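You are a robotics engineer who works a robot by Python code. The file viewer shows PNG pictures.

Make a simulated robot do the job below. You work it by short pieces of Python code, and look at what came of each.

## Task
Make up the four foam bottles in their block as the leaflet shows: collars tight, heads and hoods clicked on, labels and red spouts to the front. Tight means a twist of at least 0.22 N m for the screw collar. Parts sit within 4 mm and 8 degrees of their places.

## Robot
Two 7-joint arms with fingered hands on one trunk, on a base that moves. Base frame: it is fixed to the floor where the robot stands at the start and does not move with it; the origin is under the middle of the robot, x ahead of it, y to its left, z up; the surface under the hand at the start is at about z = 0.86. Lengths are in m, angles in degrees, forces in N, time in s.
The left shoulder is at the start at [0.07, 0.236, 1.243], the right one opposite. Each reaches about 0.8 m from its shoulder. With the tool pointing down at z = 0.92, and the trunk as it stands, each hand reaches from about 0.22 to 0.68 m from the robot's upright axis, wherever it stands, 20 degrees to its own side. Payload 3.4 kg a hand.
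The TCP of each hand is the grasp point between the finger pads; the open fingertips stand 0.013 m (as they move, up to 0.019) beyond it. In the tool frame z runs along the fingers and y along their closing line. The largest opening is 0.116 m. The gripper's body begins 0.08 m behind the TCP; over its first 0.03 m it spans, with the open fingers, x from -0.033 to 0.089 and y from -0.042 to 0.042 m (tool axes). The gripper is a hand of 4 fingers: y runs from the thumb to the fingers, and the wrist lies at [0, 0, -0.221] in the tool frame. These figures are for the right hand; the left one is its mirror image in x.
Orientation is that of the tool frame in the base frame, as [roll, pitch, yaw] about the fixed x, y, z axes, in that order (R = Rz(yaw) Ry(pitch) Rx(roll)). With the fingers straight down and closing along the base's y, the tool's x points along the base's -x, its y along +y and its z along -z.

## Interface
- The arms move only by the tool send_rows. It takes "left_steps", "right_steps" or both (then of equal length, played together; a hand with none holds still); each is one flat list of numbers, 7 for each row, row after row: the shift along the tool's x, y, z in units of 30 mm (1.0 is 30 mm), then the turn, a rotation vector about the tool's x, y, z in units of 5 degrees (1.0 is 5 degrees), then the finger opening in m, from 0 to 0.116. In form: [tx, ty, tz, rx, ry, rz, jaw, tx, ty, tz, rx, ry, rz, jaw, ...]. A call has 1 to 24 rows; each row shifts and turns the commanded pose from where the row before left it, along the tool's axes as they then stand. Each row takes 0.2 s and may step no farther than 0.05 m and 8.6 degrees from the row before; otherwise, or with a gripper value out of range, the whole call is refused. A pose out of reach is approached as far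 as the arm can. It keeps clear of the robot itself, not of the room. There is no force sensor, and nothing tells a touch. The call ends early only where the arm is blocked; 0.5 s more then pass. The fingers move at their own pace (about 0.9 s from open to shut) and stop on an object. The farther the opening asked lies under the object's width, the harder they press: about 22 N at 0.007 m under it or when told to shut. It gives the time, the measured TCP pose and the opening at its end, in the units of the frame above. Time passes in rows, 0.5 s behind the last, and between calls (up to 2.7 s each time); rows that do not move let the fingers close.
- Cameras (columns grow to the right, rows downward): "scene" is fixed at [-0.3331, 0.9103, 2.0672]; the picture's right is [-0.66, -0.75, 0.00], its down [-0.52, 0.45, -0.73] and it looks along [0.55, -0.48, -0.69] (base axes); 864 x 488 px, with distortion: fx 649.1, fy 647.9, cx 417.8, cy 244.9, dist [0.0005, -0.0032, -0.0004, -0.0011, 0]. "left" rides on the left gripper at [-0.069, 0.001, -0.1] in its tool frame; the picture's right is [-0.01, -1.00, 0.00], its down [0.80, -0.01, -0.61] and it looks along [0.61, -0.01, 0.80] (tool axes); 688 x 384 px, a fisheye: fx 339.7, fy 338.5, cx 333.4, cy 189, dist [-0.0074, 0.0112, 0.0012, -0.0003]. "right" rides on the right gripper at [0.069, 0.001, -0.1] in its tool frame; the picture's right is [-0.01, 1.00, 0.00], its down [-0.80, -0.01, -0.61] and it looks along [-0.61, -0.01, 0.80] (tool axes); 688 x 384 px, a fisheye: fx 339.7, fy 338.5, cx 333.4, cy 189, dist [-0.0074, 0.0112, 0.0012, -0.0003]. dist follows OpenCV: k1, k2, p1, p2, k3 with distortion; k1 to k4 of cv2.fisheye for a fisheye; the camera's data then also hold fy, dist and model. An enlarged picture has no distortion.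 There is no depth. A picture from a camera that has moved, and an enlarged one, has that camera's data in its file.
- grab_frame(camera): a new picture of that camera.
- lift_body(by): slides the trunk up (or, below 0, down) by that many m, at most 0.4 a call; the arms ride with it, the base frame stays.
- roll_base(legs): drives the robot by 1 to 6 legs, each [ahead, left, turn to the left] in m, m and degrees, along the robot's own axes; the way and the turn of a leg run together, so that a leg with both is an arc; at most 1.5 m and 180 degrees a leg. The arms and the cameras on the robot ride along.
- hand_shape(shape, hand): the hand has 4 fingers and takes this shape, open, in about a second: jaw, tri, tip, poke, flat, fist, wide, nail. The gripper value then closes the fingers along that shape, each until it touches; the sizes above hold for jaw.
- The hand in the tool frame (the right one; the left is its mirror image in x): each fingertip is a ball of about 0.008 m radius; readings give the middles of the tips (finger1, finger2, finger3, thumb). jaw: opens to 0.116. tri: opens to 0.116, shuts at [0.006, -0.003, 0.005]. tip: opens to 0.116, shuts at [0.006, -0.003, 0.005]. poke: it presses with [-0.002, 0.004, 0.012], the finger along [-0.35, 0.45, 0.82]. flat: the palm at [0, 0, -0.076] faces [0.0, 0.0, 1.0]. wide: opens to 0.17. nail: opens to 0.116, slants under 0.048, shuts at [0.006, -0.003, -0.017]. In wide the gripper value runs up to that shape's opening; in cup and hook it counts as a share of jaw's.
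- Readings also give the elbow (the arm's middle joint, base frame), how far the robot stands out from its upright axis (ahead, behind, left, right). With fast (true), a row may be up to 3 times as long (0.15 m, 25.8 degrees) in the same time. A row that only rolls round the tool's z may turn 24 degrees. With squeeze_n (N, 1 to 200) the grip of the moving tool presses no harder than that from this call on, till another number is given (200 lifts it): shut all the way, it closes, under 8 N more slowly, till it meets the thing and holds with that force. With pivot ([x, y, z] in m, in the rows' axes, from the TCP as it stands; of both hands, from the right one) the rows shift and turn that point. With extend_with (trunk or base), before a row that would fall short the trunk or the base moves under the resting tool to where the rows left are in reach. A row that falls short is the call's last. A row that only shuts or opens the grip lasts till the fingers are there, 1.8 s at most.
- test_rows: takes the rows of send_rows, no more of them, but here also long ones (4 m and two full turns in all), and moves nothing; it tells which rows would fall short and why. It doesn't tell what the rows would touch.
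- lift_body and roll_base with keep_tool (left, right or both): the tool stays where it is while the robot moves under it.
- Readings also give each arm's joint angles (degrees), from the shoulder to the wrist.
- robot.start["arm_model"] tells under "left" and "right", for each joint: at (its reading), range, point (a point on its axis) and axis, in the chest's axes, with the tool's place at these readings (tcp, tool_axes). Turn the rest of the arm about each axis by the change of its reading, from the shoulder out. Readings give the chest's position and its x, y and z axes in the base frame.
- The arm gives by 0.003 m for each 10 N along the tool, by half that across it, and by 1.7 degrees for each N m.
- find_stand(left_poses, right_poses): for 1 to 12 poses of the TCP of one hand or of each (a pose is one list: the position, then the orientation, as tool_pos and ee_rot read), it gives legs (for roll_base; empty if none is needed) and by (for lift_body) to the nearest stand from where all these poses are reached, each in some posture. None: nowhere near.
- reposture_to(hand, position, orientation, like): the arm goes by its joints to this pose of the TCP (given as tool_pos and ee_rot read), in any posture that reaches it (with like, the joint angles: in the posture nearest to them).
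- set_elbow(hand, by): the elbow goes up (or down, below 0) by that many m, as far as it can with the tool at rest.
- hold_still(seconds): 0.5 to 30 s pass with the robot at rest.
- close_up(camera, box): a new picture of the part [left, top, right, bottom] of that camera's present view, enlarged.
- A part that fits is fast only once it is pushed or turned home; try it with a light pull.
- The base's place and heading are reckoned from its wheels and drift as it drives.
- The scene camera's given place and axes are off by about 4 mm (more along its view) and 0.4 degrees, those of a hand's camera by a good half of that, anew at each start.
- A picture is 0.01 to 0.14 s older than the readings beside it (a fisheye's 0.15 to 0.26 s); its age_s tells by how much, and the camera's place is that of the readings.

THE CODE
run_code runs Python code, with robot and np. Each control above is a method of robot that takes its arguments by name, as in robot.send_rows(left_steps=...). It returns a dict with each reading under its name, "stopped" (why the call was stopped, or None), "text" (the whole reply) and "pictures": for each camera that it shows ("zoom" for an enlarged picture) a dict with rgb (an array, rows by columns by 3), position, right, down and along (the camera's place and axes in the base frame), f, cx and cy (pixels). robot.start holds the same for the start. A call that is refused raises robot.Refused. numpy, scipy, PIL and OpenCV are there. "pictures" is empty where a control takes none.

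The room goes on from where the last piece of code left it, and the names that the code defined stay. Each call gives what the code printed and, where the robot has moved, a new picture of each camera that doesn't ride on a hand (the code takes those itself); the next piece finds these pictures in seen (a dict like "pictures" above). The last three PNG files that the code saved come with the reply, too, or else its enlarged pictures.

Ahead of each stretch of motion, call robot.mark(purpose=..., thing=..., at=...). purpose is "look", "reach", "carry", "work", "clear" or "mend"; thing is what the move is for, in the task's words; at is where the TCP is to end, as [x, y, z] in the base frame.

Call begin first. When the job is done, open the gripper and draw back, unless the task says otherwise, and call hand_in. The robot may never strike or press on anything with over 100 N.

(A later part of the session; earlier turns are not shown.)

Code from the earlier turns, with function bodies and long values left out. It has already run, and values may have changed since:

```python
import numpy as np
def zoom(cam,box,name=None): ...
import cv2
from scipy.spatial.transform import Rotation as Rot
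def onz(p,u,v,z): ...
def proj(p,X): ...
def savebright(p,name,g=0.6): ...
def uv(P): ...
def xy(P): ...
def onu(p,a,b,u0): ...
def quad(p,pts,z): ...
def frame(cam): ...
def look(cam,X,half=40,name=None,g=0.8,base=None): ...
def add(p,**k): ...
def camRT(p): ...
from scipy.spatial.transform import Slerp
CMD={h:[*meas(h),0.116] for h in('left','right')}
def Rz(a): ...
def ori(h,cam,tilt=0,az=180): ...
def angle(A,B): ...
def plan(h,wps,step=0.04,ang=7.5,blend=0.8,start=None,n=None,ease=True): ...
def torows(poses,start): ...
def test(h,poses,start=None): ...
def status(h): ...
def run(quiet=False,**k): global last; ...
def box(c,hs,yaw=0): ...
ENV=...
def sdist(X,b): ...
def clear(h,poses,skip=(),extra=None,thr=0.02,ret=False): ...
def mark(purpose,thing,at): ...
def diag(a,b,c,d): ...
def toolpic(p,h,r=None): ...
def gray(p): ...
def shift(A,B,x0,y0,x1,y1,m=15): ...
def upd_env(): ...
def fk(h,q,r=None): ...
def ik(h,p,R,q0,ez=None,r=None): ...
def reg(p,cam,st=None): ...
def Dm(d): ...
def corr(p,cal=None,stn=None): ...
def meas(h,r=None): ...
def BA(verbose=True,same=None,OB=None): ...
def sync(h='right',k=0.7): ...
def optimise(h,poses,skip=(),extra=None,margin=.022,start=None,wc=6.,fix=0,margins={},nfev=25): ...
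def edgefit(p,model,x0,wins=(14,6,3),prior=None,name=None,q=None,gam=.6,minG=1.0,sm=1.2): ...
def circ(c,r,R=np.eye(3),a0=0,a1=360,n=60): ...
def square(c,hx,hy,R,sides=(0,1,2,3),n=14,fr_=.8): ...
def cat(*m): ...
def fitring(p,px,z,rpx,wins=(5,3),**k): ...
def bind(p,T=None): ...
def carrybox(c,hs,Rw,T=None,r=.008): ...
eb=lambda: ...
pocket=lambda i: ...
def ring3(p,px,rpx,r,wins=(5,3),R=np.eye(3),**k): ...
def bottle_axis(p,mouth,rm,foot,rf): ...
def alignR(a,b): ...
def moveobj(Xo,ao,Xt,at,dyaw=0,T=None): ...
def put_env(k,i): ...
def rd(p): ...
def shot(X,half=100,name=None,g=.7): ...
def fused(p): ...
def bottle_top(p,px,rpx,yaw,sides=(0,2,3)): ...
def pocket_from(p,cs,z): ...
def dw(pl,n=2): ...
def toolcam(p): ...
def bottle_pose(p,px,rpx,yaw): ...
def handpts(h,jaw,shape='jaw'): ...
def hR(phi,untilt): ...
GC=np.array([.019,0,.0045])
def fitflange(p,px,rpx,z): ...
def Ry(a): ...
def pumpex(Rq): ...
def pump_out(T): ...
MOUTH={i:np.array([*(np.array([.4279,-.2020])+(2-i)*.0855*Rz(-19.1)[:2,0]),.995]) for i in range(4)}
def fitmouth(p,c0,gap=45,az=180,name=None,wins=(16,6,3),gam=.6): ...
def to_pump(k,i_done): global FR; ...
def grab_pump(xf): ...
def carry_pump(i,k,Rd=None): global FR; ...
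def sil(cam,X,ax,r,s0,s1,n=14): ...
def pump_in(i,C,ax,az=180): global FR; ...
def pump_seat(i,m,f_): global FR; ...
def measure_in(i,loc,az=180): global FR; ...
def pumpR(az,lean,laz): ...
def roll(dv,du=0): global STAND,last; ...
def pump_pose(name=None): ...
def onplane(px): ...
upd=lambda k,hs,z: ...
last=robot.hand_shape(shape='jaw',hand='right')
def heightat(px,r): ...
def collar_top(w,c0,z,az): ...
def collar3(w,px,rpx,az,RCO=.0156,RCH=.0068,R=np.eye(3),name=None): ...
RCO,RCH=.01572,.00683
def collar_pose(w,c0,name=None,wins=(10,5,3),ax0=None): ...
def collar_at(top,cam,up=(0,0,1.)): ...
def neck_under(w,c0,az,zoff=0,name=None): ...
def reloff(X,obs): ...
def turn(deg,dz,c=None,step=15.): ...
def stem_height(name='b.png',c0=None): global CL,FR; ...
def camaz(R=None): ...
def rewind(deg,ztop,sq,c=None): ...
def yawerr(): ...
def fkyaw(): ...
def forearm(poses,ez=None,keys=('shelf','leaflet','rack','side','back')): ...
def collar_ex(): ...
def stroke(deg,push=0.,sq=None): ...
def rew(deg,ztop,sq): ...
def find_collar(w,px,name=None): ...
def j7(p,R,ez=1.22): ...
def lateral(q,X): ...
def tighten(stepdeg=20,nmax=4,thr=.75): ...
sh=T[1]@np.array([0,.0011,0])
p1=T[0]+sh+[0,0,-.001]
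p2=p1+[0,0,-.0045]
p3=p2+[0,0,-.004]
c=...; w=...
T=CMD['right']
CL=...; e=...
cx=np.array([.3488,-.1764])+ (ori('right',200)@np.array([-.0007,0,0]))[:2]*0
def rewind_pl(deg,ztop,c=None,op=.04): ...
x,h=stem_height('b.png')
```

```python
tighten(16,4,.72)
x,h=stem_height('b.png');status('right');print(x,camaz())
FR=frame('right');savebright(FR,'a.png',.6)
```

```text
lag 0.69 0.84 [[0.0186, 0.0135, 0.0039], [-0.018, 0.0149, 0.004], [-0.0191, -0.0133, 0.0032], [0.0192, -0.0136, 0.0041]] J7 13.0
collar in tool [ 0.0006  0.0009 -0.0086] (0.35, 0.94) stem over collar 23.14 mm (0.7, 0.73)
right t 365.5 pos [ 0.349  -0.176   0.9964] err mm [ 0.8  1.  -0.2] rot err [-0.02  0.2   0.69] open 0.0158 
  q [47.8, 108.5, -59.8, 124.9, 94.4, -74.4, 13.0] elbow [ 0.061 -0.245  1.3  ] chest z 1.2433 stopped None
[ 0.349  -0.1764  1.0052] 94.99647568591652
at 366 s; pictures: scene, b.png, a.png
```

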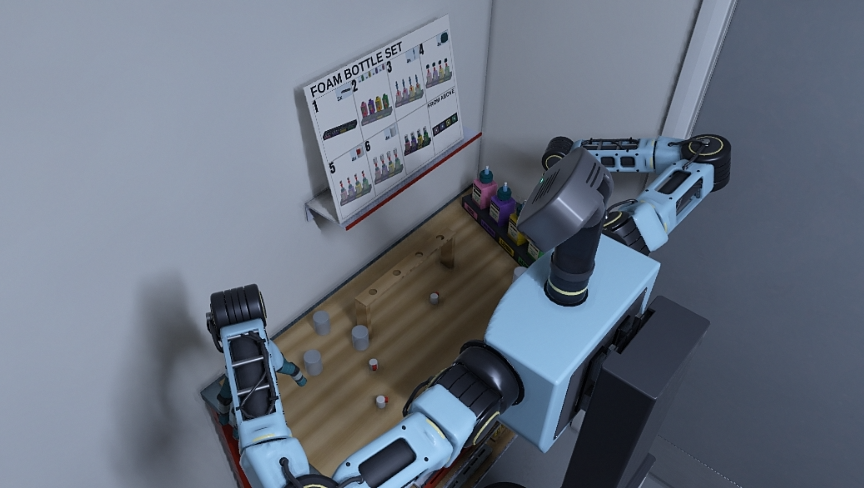

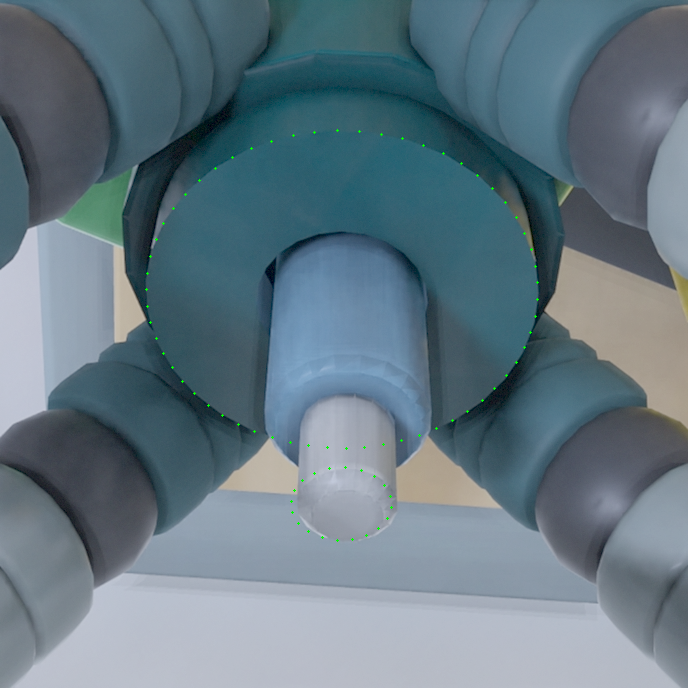

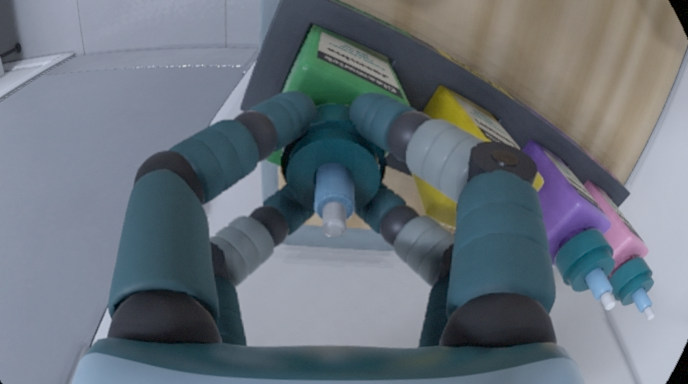

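```python
tighten(10,1);status('right');print(camaz())
MOUTH[3]=np.array([.349,-.1764,.9937]);ENV['coll3']=box([.349,-.1764,.994],[.014,.014,.011],-19)
for k,i in (('pink',0),('purple',1),('yellow',2),('green',3)):
    ENV[k]=box([*MOUTH[i][:2],.925],[.025,.025,.047],-19.1)
print(ENV['block'][2],ENV['pink'][2])
```

```text
lag 1.1 1.16 [[0.0186, 0.0135, 0.0039], [-0.018, 0.0149, 0.004], [-0.0191, -0.0133, 0.0032], [0.0192, -0.0136, 0.0041]] J7 22.5
right t 366.8 pos [ 0.3481 -0.1758  0.9958] err mm [ 0.   1.1 -0.7] rot err [0.21 0.08 1.1 ] open 0.016 
  q [47.5, 108.7, -59.6, 124.9, 94.7, -74.2, 22.5] elbow [ 0.06  -0.242  1.301] chest z 1.2433 stopped None
84.99647568591652
[[ 0.9461  0.3239  0.    ]
 [-0.3239  0.9461 -0.    ]
 [-0.      0.      1.    ]] [[ 0.9449  0.3272  0.    ]
 [-0.3272  0.9449 -0.    ]
 [-0.      0.      1.    ]]
at 367 s; pictures: scene
```

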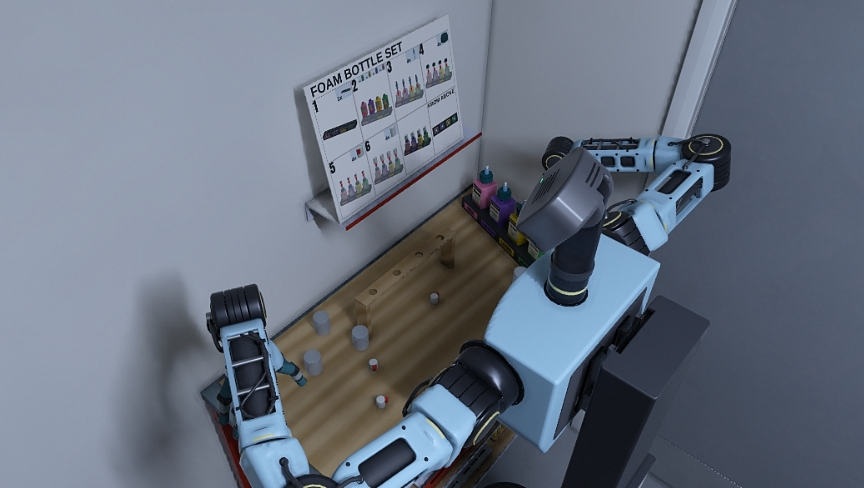

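```python
s=reg(frame('scene'),'scene');z=reg(look('scene',xy(np.array([.5,-.23,.96])),80,'a.png',.7,base=corr(s)),'scene')
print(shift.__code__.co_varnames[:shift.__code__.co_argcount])
hD=np.array([.390,-.292,.880]);res=[]
for az in (75,85,95,105):
    for tl in (0,3,6,9):
        R=ori('right',az,tl,90);G=(hD-R@GC,R,.036)
        d=clear('right',[G,(G[0]+[0,0,.03],R,.036)],skip=('table','headD'),ret=True)
        print(az,tl,sorted([(v[0],k) for k,v in d.items()])[:4])
R=ori('right',90,3,90);forearm([(hD-R@GC,R,.036)],ez=1.2)
```

```text
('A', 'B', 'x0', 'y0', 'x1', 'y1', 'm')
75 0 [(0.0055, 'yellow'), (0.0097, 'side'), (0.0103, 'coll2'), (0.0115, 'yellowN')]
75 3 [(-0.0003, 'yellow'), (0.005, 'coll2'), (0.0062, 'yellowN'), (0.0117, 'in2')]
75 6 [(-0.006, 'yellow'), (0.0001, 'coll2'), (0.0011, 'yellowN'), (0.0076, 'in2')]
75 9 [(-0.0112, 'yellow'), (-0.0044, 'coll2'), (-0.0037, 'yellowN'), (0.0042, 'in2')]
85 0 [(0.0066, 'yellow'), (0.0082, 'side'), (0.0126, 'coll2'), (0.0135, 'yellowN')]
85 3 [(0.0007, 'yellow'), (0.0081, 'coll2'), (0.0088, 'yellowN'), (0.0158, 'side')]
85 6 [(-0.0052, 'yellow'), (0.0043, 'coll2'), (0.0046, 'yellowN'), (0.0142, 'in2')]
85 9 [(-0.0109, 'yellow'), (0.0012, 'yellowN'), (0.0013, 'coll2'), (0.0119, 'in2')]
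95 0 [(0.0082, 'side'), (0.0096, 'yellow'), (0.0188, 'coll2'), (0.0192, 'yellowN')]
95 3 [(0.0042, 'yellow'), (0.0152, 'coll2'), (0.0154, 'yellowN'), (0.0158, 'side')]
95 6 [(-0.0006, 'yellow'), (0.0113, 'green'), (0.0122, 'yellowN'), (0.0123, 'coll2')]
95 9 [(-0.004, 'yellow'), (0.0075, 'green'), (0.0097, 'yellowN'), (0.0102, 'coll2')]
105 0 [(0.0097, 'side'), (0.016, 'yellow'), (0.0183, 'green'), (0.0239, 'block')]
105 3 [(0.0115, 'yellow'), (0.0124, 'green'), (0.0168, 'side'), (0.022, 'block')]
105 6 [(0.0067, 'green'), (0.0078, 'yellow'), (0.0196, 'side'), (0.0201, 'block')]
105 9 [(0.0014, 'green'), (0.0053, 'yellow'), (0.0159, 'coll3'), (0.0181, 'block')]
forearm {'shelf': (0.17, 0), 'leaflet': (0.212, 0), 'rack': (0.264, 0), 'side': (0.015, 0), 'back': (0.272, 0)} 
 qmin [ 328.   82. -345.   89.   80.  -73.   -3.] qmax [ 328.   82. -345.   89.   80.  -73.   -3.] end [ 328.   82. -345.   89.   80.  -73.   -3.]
at 367 s; pictures: a.png
```

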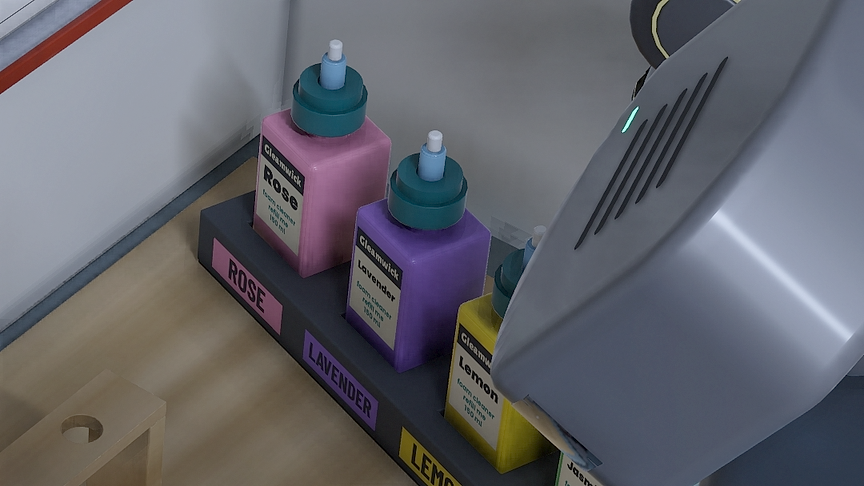

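```python
T=CMD['right'];S0=[T[0].copy(),T[1],.044];Rd=ori('right',107,2,90);Gd=hD-Rd@GC
wps=[(T[0]+[0,-.004,.022],ori('right',86),.044,.02),([.352,-.235,1.02],ori('right',92,1,90),.044,.03),([.385,-.298,.995],ori('right',104,2,90),.04,.035),(Gd+[0,0,.075],Rd,.036,.03),(Gd+[0,0,.042],Rd,.036,.025)]
pl=plan('right',wps,start=S0)
clear('right',pl,thr=.022);forearm(pl);t=test('right',pl+plan('right',[(Gd,Rd,None)],start=pl[-1]));print(t);assert 'every row' in t
cl=clear('right',pl,ret=True)
if min(v[0] for v in cl.values())>.005:
    mark('clear','collar on the jasmine bottle',pl[1][0]);run(right=[tuple(S0)]+pl[:2],quiet=True)
    mark('reach','head for the jasmine bottle',Gd)
    run(right=dw(pl[2:]))
    FR=frame('right');savebright(FR,'a.png',.6)
    w=shot([.390,-.292,.885],50,'b.png',.6)
```

```text
clear: {'side': (0.0146, 7, [-0.019, -0.049, -0.045]), 'green': (0.0198, 0, [0.019, 0.03, 0.005]), 'greenN': (0.0085, 0, [0.019, -0.03, 0.005]), 'in3': (0.0137, 1, [0.019, -0.03, 0.005]), 'in2': (0.019, 3, [0.019, 0.04, -0.02]), 'coll2': (0.019, 3, [0.019, 0.035, -0.008]), 'coll3': (0.0048, 0, [0.019, 0.03, 0.005])}
forearm {'shelf': (0.157, 7), 'leaflet': (0.198, 7), 'rack': (0.283, 0), 'side': (0.012, 8), 'back': (0.266, 8)} 
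 qmin [-12. 105. -58.  90.  96. -78. -22.] qmax [ 49. 110. -21. 125. 106. -58.  23.] end [-12. 106. -21.  90. 106. -58. -22.]
every row is in reach
right fingertips at the last pose, as now bent (base frame): [[0.44, -0.23, 0.88], [0.457, -0.264, 0.882], [0.431, -0.275, 0.883], [0.415, -0.241, 0.881]]
at 367 s; pictures: scene
```

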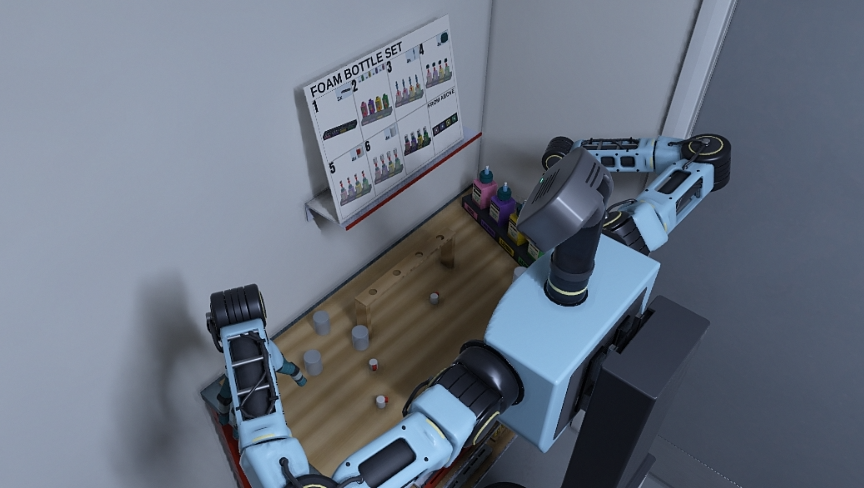

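```python
wps=[(T[0]+[0,-.004,.022],ori('right',86),.044,.02),([.352,-.235,1.02],ori('right',92,1,90),.044,.03),([.385,-.295,.995],ori('right',104,3,90),.04,.035),(Gd+[0,.003,.075],ori('right',107,3,90),.036,.03),(Gd+[0,.002,.042],ori('right',107,3,90),.036,.025)]
pl=plan('right',wps,start=S0);clear('right',pl,thr=.02)
mark('clear','collar on the jasmine bottle',pl[1][0]);run(right=[tuple(S0)]+pl[:2],quiet=True)
mark('reach','head for the jasmine bottle',Gd)
run(right=dw(pl[2:]))
FR=frame('right');savebright(FR,'a.png',.6)
w=shot([.390,-.292,.885],50,'b.png',.6)
s=reg(frame('scene'),'scene');z=reg(look('scene',xy(np.array([.39,-.31,1.1])),90,'c.png',.7,base=corr(s)),'scene')
```

```text
clear: {'side': (0.0174, 8, [-0.019, -0.049, -0.045]), 'green': (0.0197, 0, [0.019, 0.03, 0.005]), 'greenN': (0.0085, 0, [0.019, -0.03, 0.005]), 'in3': (0.0137, 1, [0.019, -0.03, 0.005]), 'in2': (0.0185, 3, [0.019, 0.04, -0.02]), 'coll2': (0.0185, 3, [0.019, 0.035, -0.008]), 'coll3': (0.0048, 0, [0.019, 0.03, 0.005])}
right t 370.8 pos [ 0.395  -0.3097  0.9273] err mm [-0.6 -1.7  0.2] rot err [ 0.21 -0.12 -0.22] open 0.0349 
  q [41.6, 94.6, -61.4, 90.9, 90.3, -69.9, -19.5] elbow [ 0.107 -0.25   1.25 ] chest z 1.2433 stopped None
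at 371 s; pictures: scene, a.png, b.png, c.png
```

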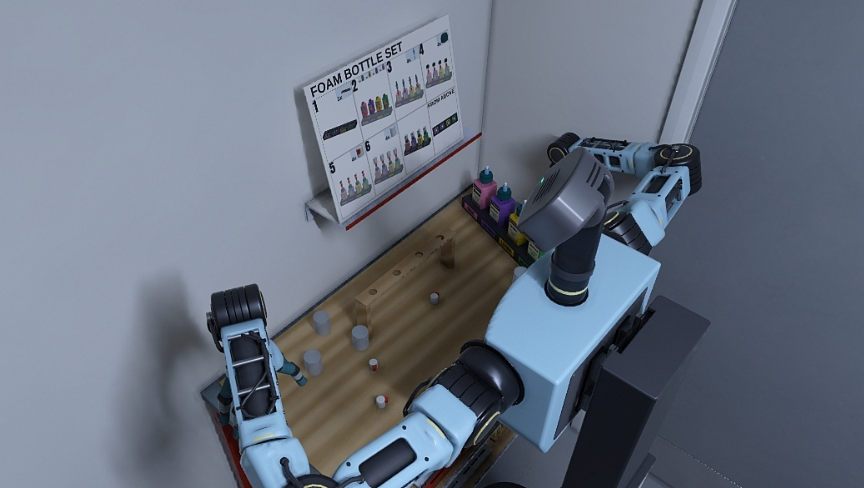

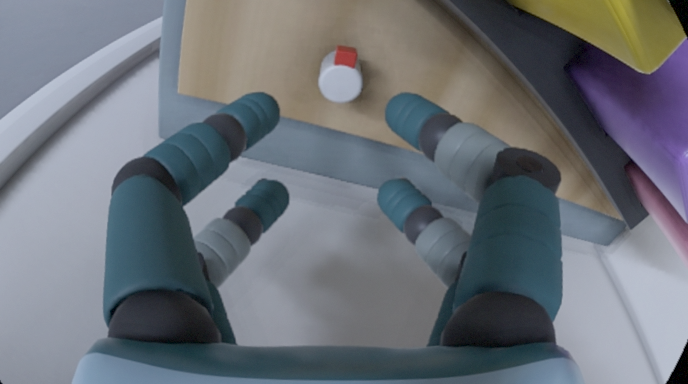

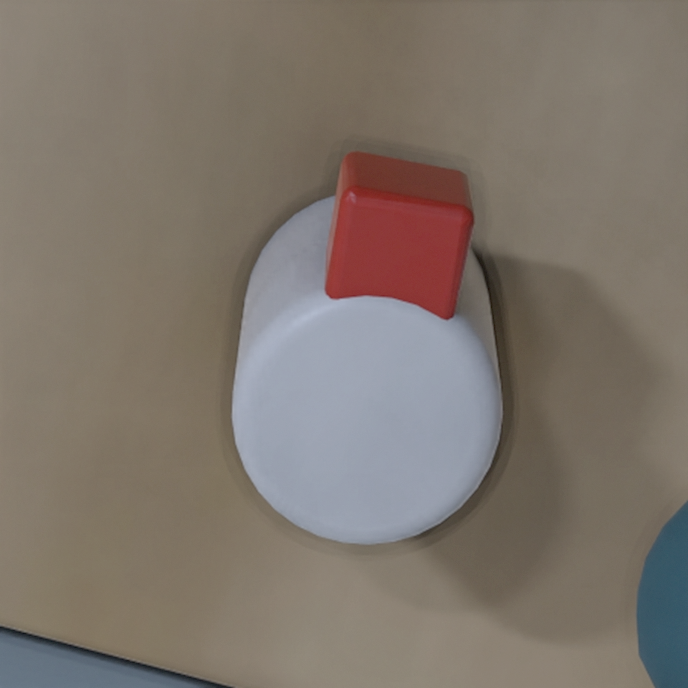

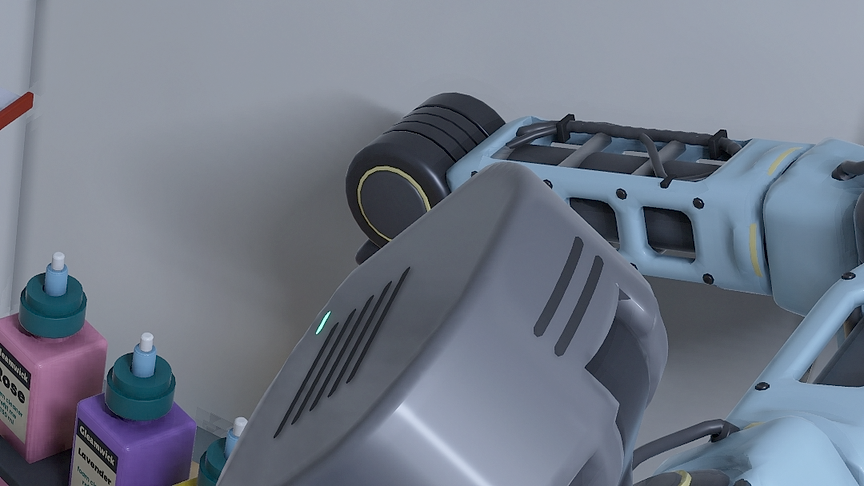

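```python
p=bind(w);q=corr(p);cam=uv(q['position']);c0=uv(onz(q,367,418,.889));az=np.degrees(np.arctan2(*(cam-c0)[1::-1]));print(c0,az)
def m(x): return cat(circ([x[0],x[1],x[3]],x[2],a0=az+85,a1=az+275),circ([x[0],x[1],.8685],x[2],a0=az+20,a1=az+80,n=25),sil(cam,np.array([x[0],x[1],.868]),np.array([0,0,1.]),x[2],.003,.016,8))
x,ql=edgefit(p,m,[c0[0],c0[1],.008,.888],wins=(20,10,4),name='a.png');print(x,ql)
zt=x[3]
for zz in (zt,zt-.002):
    A=[uv(onz(q,*px,zz)) for px in ((325,292),(342,189),(473,210),(455,316))]
    print([(a[:2]-x[:2]).round(4) for a in A],np.degrees(np.arctan2(*((A[1]+A[2])/2-(A[0]+A[3])/2)[1::-1])),np.degrees(np.arctan2(*((A[1]+A[2])/2-np.array([*x[:2],0]))[1::-1])))
```

```text
[ 0.3942 -0.2917  0.889 ] 107.54344696573077
[ 0.3944 -0.2924  0.0094  0.8873] (0.25, 0.84)
[array([-0.0052,  0.0074]), array([-0.0061,  0.014 ]), array([0.0024, 0.0152]), array([0.0035, 0.0084])] 98.37250135182272 97.17321240341477
[array([-0.0051,  0.0067]), array([-0.0059,  0.0134]), array([0.0027, 0.0147]), array([0.0038, 0.0078])] 98.37250135182288 96.56782807023741
at 371 s; pictures: a.png
```

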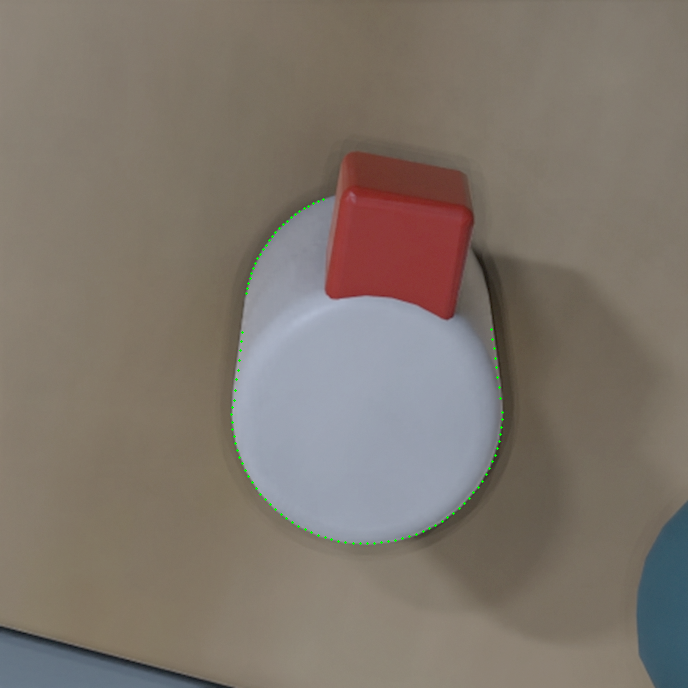

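```python
RH=.0094;HH=.0193
hD=np.array([x[0],x[1],.8795]);spD=97.5;ENV['headD']=box([x[0],x[1],.878],[.008,.008,.01])
GH=np.array([.0196,.0007,.0045])
Rd=ori('right',110,2,90);Gd=hD-Rd@GH
pl=plan('right',[(Gd,Rd,.036)],step=.016)
clear('right',pl,thr=.02);forearm(pl)
run(right=dw(pl,1)+[(Gd,Rd,0.)],squeeze_n=12);print(last['right_fingertips'])
FR=frame('right');savebright(FR,'a.png',.6)
w=bind(zoom('right',[264,30,404,170]));savebright(w,'b.png',.6)
```

```text
clear: {'side': (0.0116, 3, [-0.019, -0.049, -0.045]), 'table': (0.0017, 3, [0.019, 0.026, 0.005]), 'block': (0.0194, 3, [0.019, 0.043, -0.032]), 'headD': (0.0064, 2, [0.019, 0.026, 0.005]), 'yellow': (0.0148, 3, [0.075, 0.0, -0.103]), 'green': (0.0162, 3, [0.075, 0.0, -0.103])}
forearm {'shelf': (0.156, 0), 'leaflet': (0.198, 0), 'rack': (0.264, 3), 'side': (0.011, 3), 'back': (0.261, 3)} 
 qmin [-34.  94. -47.  85.  91. -68. -24.] qmax [ 25.  96.   4.  91.  96. -61. -20.] end [-34.  96.   4.  85.  96. -61. -24.]
right t 373.5 pos [ 0.3992 -0.3109  0.8838] err mm [-1.2 -0.  -0.8] rot err [-0.05 -0.21 -0.21] open 0.0081 
  q [38.9, 89.9, -63.5, 85.6, 89.7, -65.0, -24.0] elbow [ 0.123 -0.25   1.233] chest z 1.2433 stopped None
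[[0.019, 0.0198, 0.0039], [-0.0196, 0.0072, 0.0053], [-0.0188, -0.0072, 0.0049], [0.0194, -0.0136, 0.0055]]
at 374 s; pictures: scene, a.png, b.png
```

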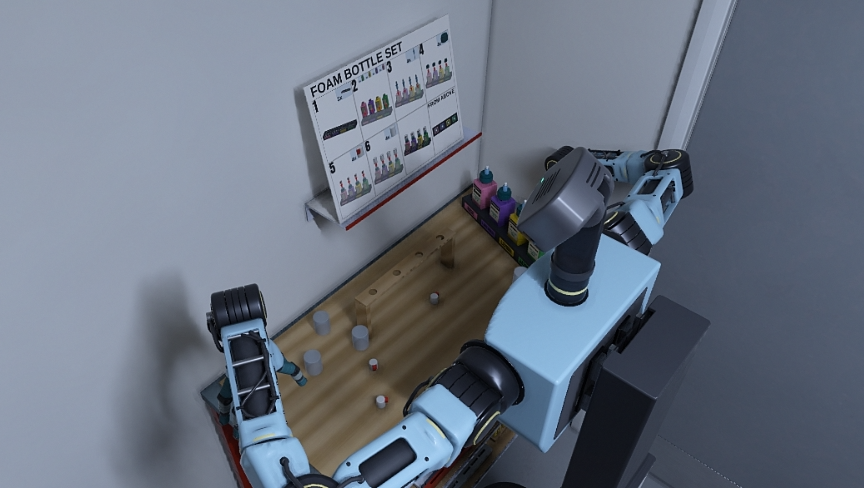

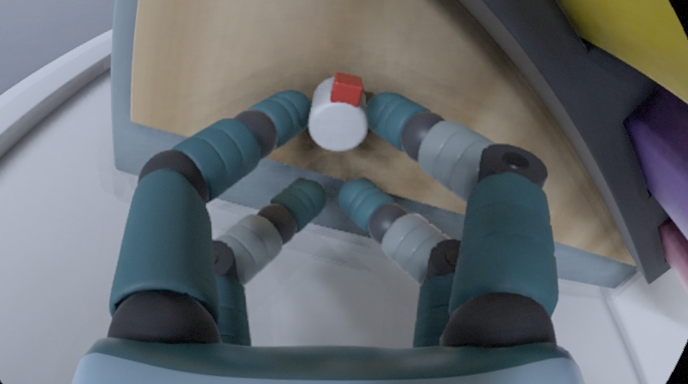

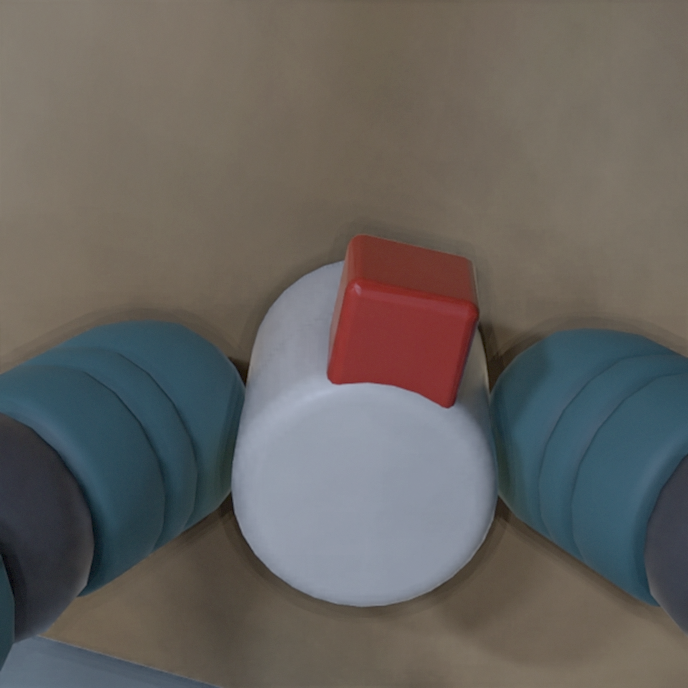

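```python
def seg(a,b,n=10):
    a=np.array(a,float);b=np.array(b,float);A=a+(b-a)*np.linspace(0,1,n)[:,None];return A,A+1e-4*(b-a)/np.linalg.norm(b-a)
def tf(m,c,R): return c+m[0]@R.T,c+m[1]@R.T
SP=[.015,.00435,.0185,.0118]
def head_model(c,R,cam,SP=None,occl=None):
    """c bottom centre, R head axes (x = spout)"""
    SP=SP or globals()['SP'];L,W,Z1,Z0=SP
    cl=R.T@(cam-c);az=np.degrees(np.arctan2(cl[1],cl[0]));parts=[]
    def arc(z,a0,a1,n,skip):
        a=np.linspace(a0,a1,n);a=a[np.abs((a+180)%360-180)>skip];r=np.radians(a);f=lambda r:np.stack([RH*np.cos(r),RH*np.sin(r),z+0*r],1);return f(r),f(r+.01)
    parts+=[arc(HH,az+95,az+265,50,38),arc(.0005,az-72,az+72,50,48 if abs((az+180)%360-180)<90 else 0),sil(cl,np.zeros(3),np.array([0,0,1.]),RH,.015,.018,4),sil(cl,np.zeros(3),np.array([0,0,1.]),RH,.001,.004,4)]
    parts+=[seg([.0095,W,Z1],[L-.001,W,Z1]),seg([.0095,-W,Z1],[L-.001,-W,Z1])]
    parts+=[seg([L,-W+.001,Z0 if abs((az+180)%360-180)<70 else Z1],[L,W-.001,Z0 if abs((az+180)%360-180)<70 else Z1],14)]
    return tf(cat(*parts),c,R)
cb=np.array([hD[0],hD[1],.868])
def mm(x): return head_model(cb,Rz(x[0]*1000),cam,[x[1],x[2],.0185,x[3]])
xs,ql=edgefit(p,mm,[.0975,.015,.00435,.0118],wins=(12,5,3),name='a.png',prior=lambda x:np.array([(x[1]-.015)*3000]));print(xs,ql)
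SP=[xs[1],xs[2],.0185,xs[3]]
def head_pose(w,c0,R0,name=None,wins=(14,6,3)):
    cam=uv(corr(w)['position']);RR=lambda x:Rot.from_rotvec(np.array(x[3:6])*30).as_matrix()@R0
    x,ql=edgefit(w,lambda x:head_model(np.array(x[:3]),RR(x),cam),[*c0,0,0,0],wins=wins,name=name,prior=lambda x:np.array(x[3:5])*300)
    R=RR(x);T=CMD['right'];print('head bottom',x[:3],'axis',R[:,2],'spout az %.1f'%camaz(R),ql,'in tool',T[1].T@(x[:3]-T[0]));return x[:3],R
c,Rh=head_pose(w,cb,Rz(xs[0]*1000),'b.png',wins=(24,10,4))
```

```text
Traceback (most recent call last):
  File "code191", line 18, in <module>
    xs,ql=edgefit(p,mm,[.0975,.015,.00435,.0118],wins=(12,5,3),name='a.png',prior=lambda x:np.array([(x[1]-.015)*3000]));print(xs,ql)
          ~~~~~~~^^^^^^^^^^^^^^^^^^^^^^^^^^^^^^^^^^^^^^^^^^^^^^^^^^^^^^^^^^^^^^^^^^^^^^^^^^^^^^^^^^^^^^^^^^^^^^^^^^^^^^^
  File "code43", line 19, in edgefit
    sol=least_squares(f,x,loss='cauchy',f_scale=max(1.,w/5),x_scale=.001);x=sol.x
  File "code43", line 17, in f
    r=np.sum((proj(q,xy(model(x)[0]))-e)*n,1)[ok]
              ~~~~~~~~~~~~~~~~~~~~~~~^~
ValueError: operands could not be broadcast together with shapes (118,2) (117,2)
at 374 s; pictures: none, as the robot has not moved
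```

```python
def head_local(c,R,cam,SP_=None):
    return head_model(np.zeros(3),np.eye(3),R.T@(cam-c),SP_)
R0=Rz(97.5)
xs,ql=edgefit(p,lambda x:tf(head_local(cb,R0,cam,[x[1],x[2],.0185,x[3]]),cb,Rz(x[0]*1000)),[.0975,.015,.00435,.0118],wins=(12,5,3),name='a.png',prior=lambda x:np.array([(x[1]-.015)*3000]));print(xs,ql)
SP=[xs[1],xs[2],.0185,xs[3]]
def head_pose(w,c0,R0,name=None,wins=(14,6,3),pr=300):
    cam=uv(corr(w)['position'])
    for ws in (wins,(4,3)):
        M=head_local(np.array(c0),R0,cam);RR=lambda x:Rot.from_rotvec(np.array(x[3:6])*30).as_matrix()@R0
        x,ql=edgefit(w,lambda x:tf(M,np.array(x[:3]),RR(x)),[*c0,0,0,0],wins=ws,name=name,prior=lambda x:np.array(x[3:5])*pr)
        R0=RR(x);c0=x[:3]
    T=CMD['right'];print('head bottom',c0,'axis',R0[:,2],'spout az %.1f'%camaz(R0),ql,'in tool',T[1].T@(c0-T[0]));return c0,R0
c,Rh=head_pose(w,cb,Rz(xs[0]*1000),'b.png',wins=(24,10,4))
```

```text
[0.0966 0.015  0.0044 0.0119] (0.39, 0.9)
head bottom [ 0.3967 -0.2921  0.8696] axis [-0.0115 -0.0113  0.9999] spout az 97.0 (0.51, 0.86) in tool [0.0194 0.0031 0.0144]
at 374 s; pictures: a.png, b.png
```

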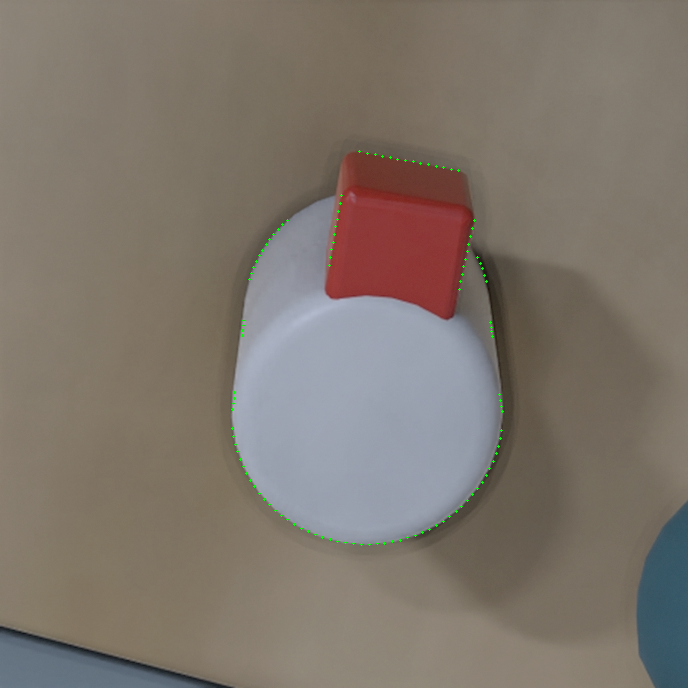

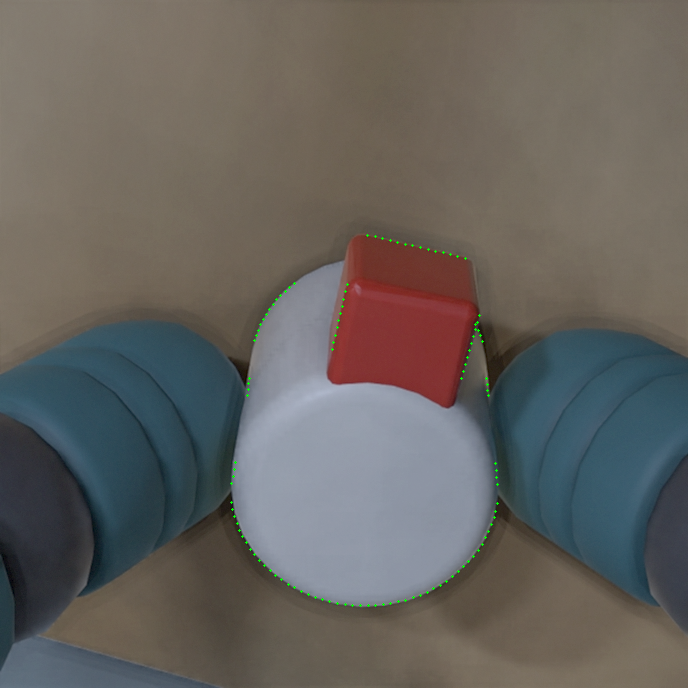

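```python
FRONT=71.2
def hold(c,Rh):
    global HL,HR
    T=CMD['right'];HL=T[1].T@(c-T[0]);HR=T[1].T@Rh
def head_at(b,az=None):
    R=Rz(FRONT if az is None else az)@HR.T;return np.array(b)-R@HL,R
def head_ex(): return np.array([[*(HL+HR@[0,0,.009]),.0115],[*(HL+HR@[.01,0,.015]),.007]])
hold(c,Rz(camaz(Rh)));ENV.pop('headD',None)
T=CMD['right'];E=head_at([.349,-.1764,1.056])
wps=[(T[0]+[0,.001,.05],None,0.,.025),(T[0]+[-.004,.008,.11],None,0.,.035),(E[0]+[.012,-.045,0],Rz(8)@E[1],0.,.035),(E[0],E[1],0.,.03)]
pl=plan('right',wps)
clear('right',pl,extra=head_ex(),thr=.02);forearm(pl);t=test('right',pl);assert 'every row' in t,t
mark('carry','head for the jasmine bottle',E[0])
run(right=dw(pl));print(last['right_fingertips'])
FR=frame('right');savebright(FR,'a.png',.6)
w=bind(zoom('right',[254,0,414,160]));T=CMD['right']
c,Rh=head_pose(w,T[0]+T[1]@HL,T[1]@HR,'b.png')
```

```text
clear: {'side': (0.0132, 0, [-0.019, -0.045, -0.045]), 'table': (0.0107, 0, [0.019, 0.003, 0.005])}
forearm {'shelf': (0.153, 2), 'leaflet': (0.193, 3), 'rack': (0.268, 0), 'side': (0.011, 0), 'back': (0.261, 0)} 
 qmin [  36.   90. -112.   87.   86. -102.  -24.] qmax [103. 105. -59. 123.  92. -67.  23.] end [ 102.  105.  -91.  123.   92. -102.   23.]
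right t 376.1 pos [ 0.3438 -0.1947  1.0732] err mm [-0.4  0.3  2.2] rot err [-0.11  0.13 -0.05] open 0.0069 
  q [52.9, 111.2, -50.2, 122.5, 101.6, -88.4, 20.8] elbow [ 0.046 -0.243  1.303] chest z 1.2398 stopped None
[[0.019, 0.0182, 0.0042], [-0.0188, 0.0047, 0.0039], [-0.0189, -0.0065, 0.0034], [0.0187, -0.0108, 0.0034]]
head bottom [ 0.3501 -0.1768  1.0562] axis [0.0348 0.0088 0.9994] spout az 74.5 (0.75, 0.7) in tool [0.0192 0.0042 0.0141]
at 376 s; pictures: scene, a.png, b.png
```

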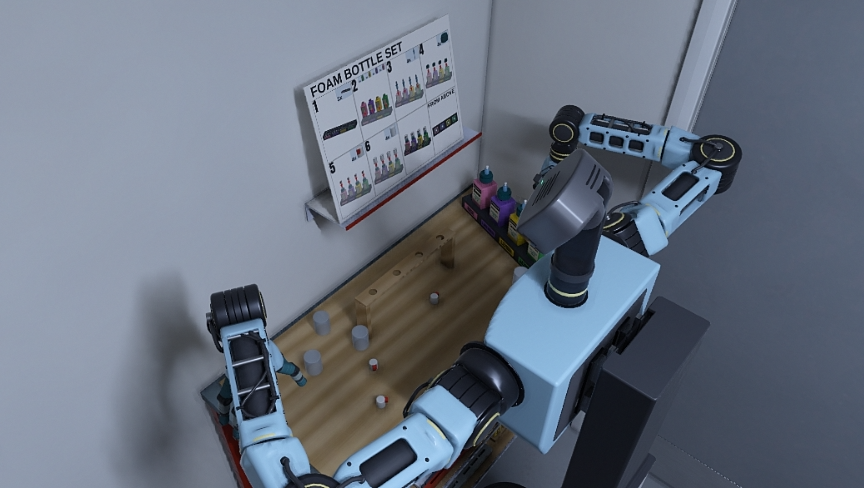

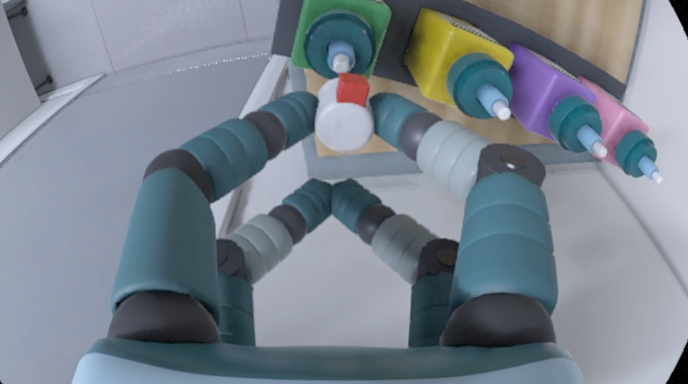

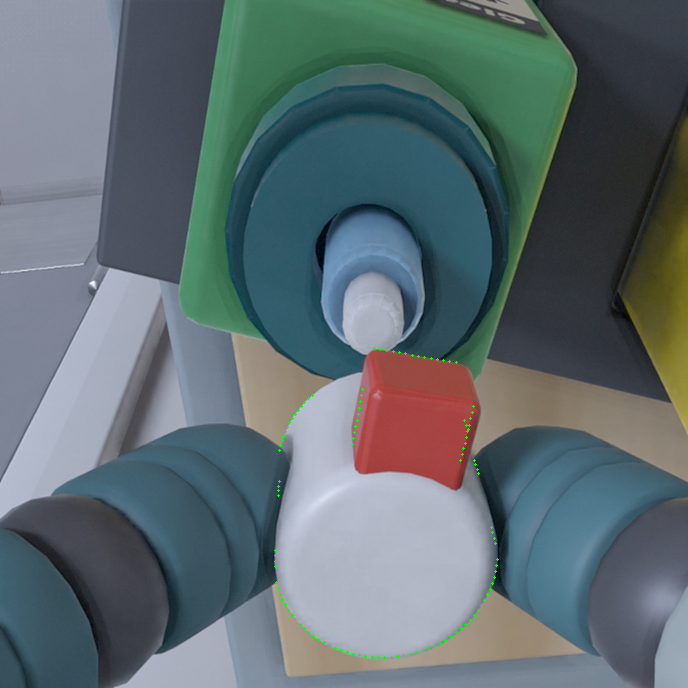

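```python
def stem_pos(w,pxc,pxs,name=None):
    q=corr(w);cam=uv(q['position']);c0=uv(onz(q,*pxc,1.005));az=np.degrees(np.arctan2(*(cam-c0)[1::-1]))
    x,ql=edgefit(w,lambda x:cat(circ(x,RCO,a0=az-125,a1=az+125,n=80),circ(x,RCH,a0=az-60,a1=az+60,n=20)),c0,wins=(10,5,3),gam=.5,name=name);print('collar',x,ql)
    zs=x[2]+.0229;s0=uv(onz(q,*pxs,zs))
    y,q2=edgefit(w,lambda y:cat(circ([y[0],y[1],zs],.0034,a0=az+100,a1=az+260,n=30),sil(cam,np.array([y[0],y[1],zs]),np.array([0,0,1.]),.0034,-.007,-.001,8)),s0[:2],wins=(6,3),gam=.8)
    print('stem',y,zs,q2,'guess',s0);return np.array([*y,zs]),x
st,xc=stem_pos(w,(368,248),(373,322),'a.png')
def red_az(w,c,R):
    im=np.asarray(w['rgb'],float);m=(im[...,0]>1.7*im[...,1]+8)&(im[...,0]>1.6*im[...,2]);q=corr(w)
    ctr=proj(q,xy(c+R@[.012,0,.016]))[0];yy,xx=np.mgrid[:m.shape[0],:m.shape[1]];rad=np.linalg.norm(proj(q,xy(c+R@[.012,.011,.016]))[0]-ctr);m&=np.hypot(xx-ctr[0],yy-ctr[1])<rad
    best=[]
    for d in np.arange(-10,10.1,.5):
        Rr=R@Rz(d);L,W,Z1,Z0=SP;V=np.array([[a,b,e] for a in(.008,L) for b in(-W,W) for e in(Z0,Z1)])
        o=np.zeros(m.shape,'uint8');cv2.fillConvexPoly(o,cv2.convexHull((proj(q,xy(c+V@Rr.T))*16).astype('int32')),1,shift=4)
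        cv2.fillConvexPoly(o,(proj(q,xy(circ(c+R@[0,0,Z1],RH,R)[0]))*16).astype('int32'),0,shift=4)
        best.append(((o.astype(bool)&m).sum()/max((o.astype(bool)|m).sum(),1),d))
    b=max(best);print('red iou',round(b[0],2),'az',round(camaz(R)+b[1],1));return R@Rz(b[1])
Rh=red_az(w,c,Rh)
print('top centre',c+Rh[:,2]*HH)
```

```text
collar [ 0.3498 -0.1719  1.0055] (1.22, 0.62)
stem [ 0.3504 -0.1727] 1.0284466082140264 (0.34, 0.78) guess [ 0.3504 -0.1724  1.0284]
red iou 0.82 az 72.0
top centre [ 0.3508 -0.1766  1.0755]
at 376 s; pictures: a.png
```

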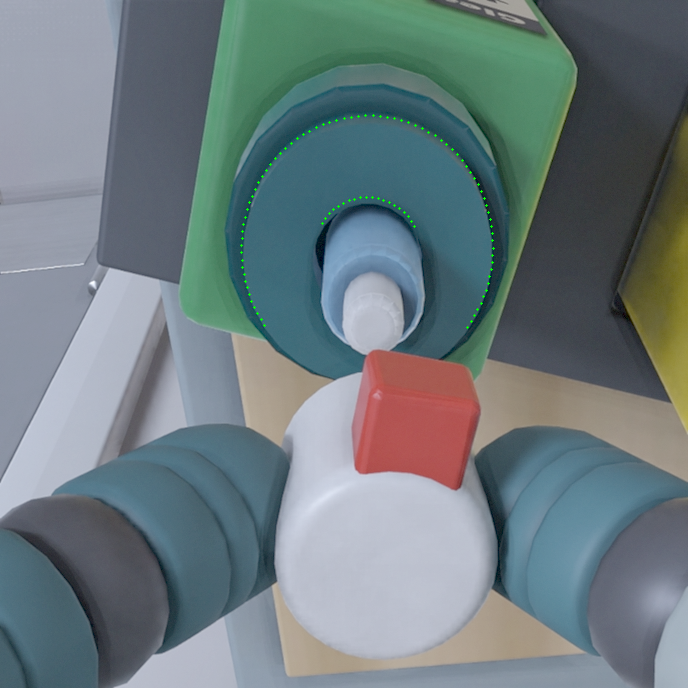

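```python
def stem_pos(w,pxc,pxs,name=None,z0=None):
    q=corr(w);cam=uv(q['position']);dz=meas('right')[0][2]-CMD['right'][0][2];z0=z0 or 1.0045-dz
    c0=uv(onz(q,*pxc,z0));az=np.degrees(np.arctan2(*(cam-c0)[1::-1]))
    x,ql=edgefit(w,lambda x:cat(circ(x,RCO,a0=az+55,a1=az+150,n=30),circ(x,RCO,a0=az-150,a1=az-55,n=30),circ(x,RCH,a0=az-75,a1=az+75,n=50)),c0,wins=(7,4,3),gam=.5,name=name);print('collar',x,ql,'z expected',round(z0,4))
    zs=(x[2]+z0)/2+.0229;s0=uv(onz(q,*pxs,zs))
    y,q2=edgefit(w,lambda y:cat(circ([y[0],y[1],zs],.0034,a0=az+100,a1=az+260,n=30),sil(cam,np.array([y[0],y[1],zs]),np.array([0,0,1.]),.0034,-.007,-.001,8)),s0[:2],wins=(6,3),gam=.8)
    print('stem',y,zs,q2,'guess',s0);return np.array([*y,zs]),x
st,xc=stem_pos(w,(368,255),(373,322),'a.png')
c,Rh2=head_pose(w,c,Rz(72),'b.png',wins=(5,3),pr=1000)
```

```text
collar [ 0.3497 -0.1729  1.0044] (0.2, 0.82) z expected 1.0023
stem [ 0.3503 -0.1735] 1.0262565875172647 (0.63, 0.78) guess [ 0.3504 -0.1732  1.0263]
head bottom [ 0.3503 -0.1766  1.0563] axis [0.0005 0.0104 0.9999] spout az 73.4 (0.79, 0.62) in tool [0.0193 0.0044 0.0141]
at 376 s; pictures: a.png, b.png
```

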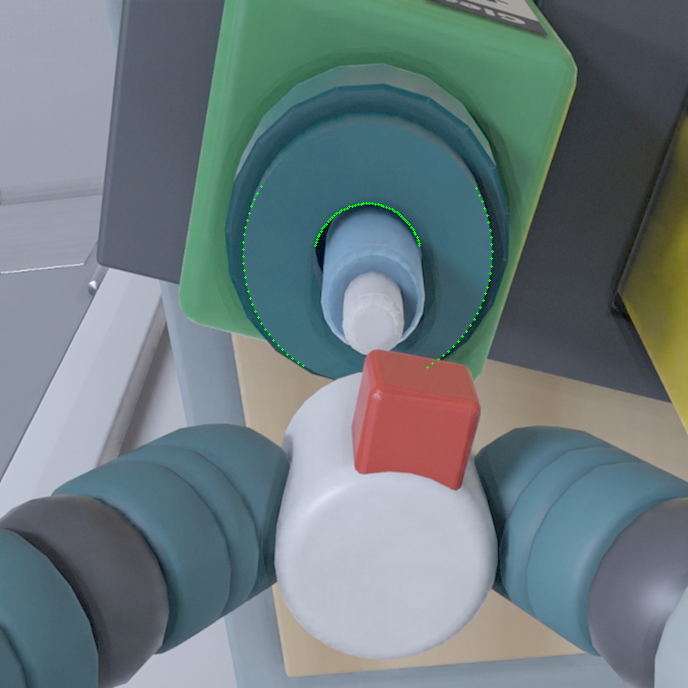

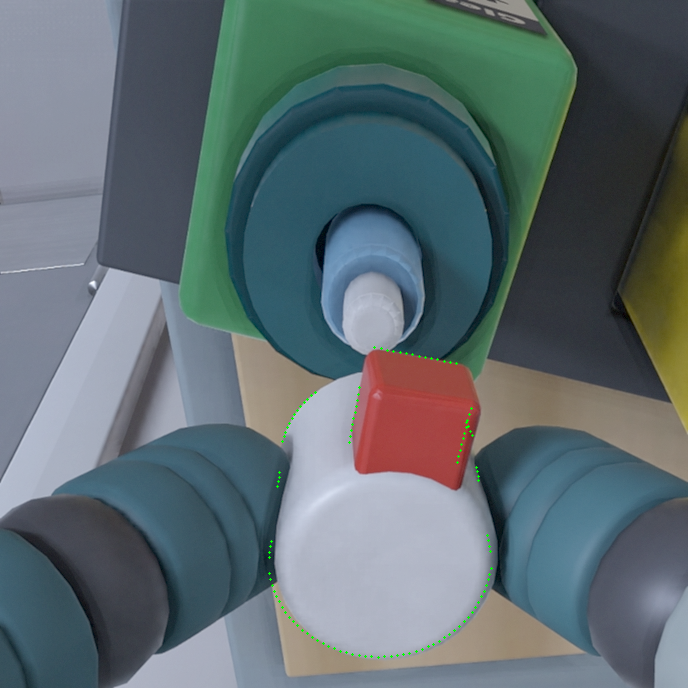

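```python
c,Rh=head_pose(w,np.array([.3501,-.1768,1.0562]),alignR([0,0,1],[.035,.009,1])@Rz(72.5),None,wins=(4,3),pr=100)
Rh=red_az(w,c,Rh);hold(c,Rh)
tg=np.array([.3503,-.1733])
E=head_at([*tg,1.0315])
pl=plan('right',[(E[0],E[1],0.)],step=.012)
run(right=dw(pl))
w=bind(zoom('right',[254,0,414,160]));T=CMD['right']
c,Rh=head_pose(w,T[0]+T[1]@HL,T[1]@HR,'b.png',wins=(6,3),pr=100)
def collar_under(w,c0,name=None,span=100):
    q=corr(w);cam=uv(q['position']);az=np.degrees(np.arctan2(*(cam-c0)[1::-1]))
    x,ql=edgefit(w,lambda x:cat(circ([x[0],x[1],c0[2]],RCO,a0=az+40,a1=az+span,n=30),circ([x[0],x[1],c0[2]],RCO,a0=az-span,a1=az-40,n=30),circ([x[0],x[1],c0[2]],RCH,a0=az-70,a1=az+70,n=40)),c0[:2],wins=(7,4,3),gam=.5,name=name);print('collar',x,ql,'was',c0);return x
xc2=collar_under(w,xc,'a.png')
```

```text
head bottom [ 0.3501 -0.1767  1.0562] axis [0.0353 0.0077 0.9993] spout az 71.8 (0.68, 0.79) in tool [0.0192 0.0042 0.0141]
red iou 0.82 az 71.8
right t 377.4 pos [ 0.3408 -0.1906  1.0465] err mm [-2.8  0.9  0.6] rot err [ 0.04  0.08 -0.01] open 0.0069 
  q [52.3, 113.3, -55.1, 125.0, 99.7, -80.9, 21.4] elbow [ 0.039 -0.237  1.31 ] chest z 1.2398 stopped None
head bottom [ 0.3503 -0.1732  1.0317] axis [ 0.0035 -0.0049  1.    ] spout az 71.7 (0.67, 0.85) in tool [0.0193 0.0042 0.0139]
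collar [ 0.3495 -0.1726] (2.35, 0.23) was [ 0.3497 -0.1729  1.0044]
at 377 s; pictures: scene, b.png, a.png
```

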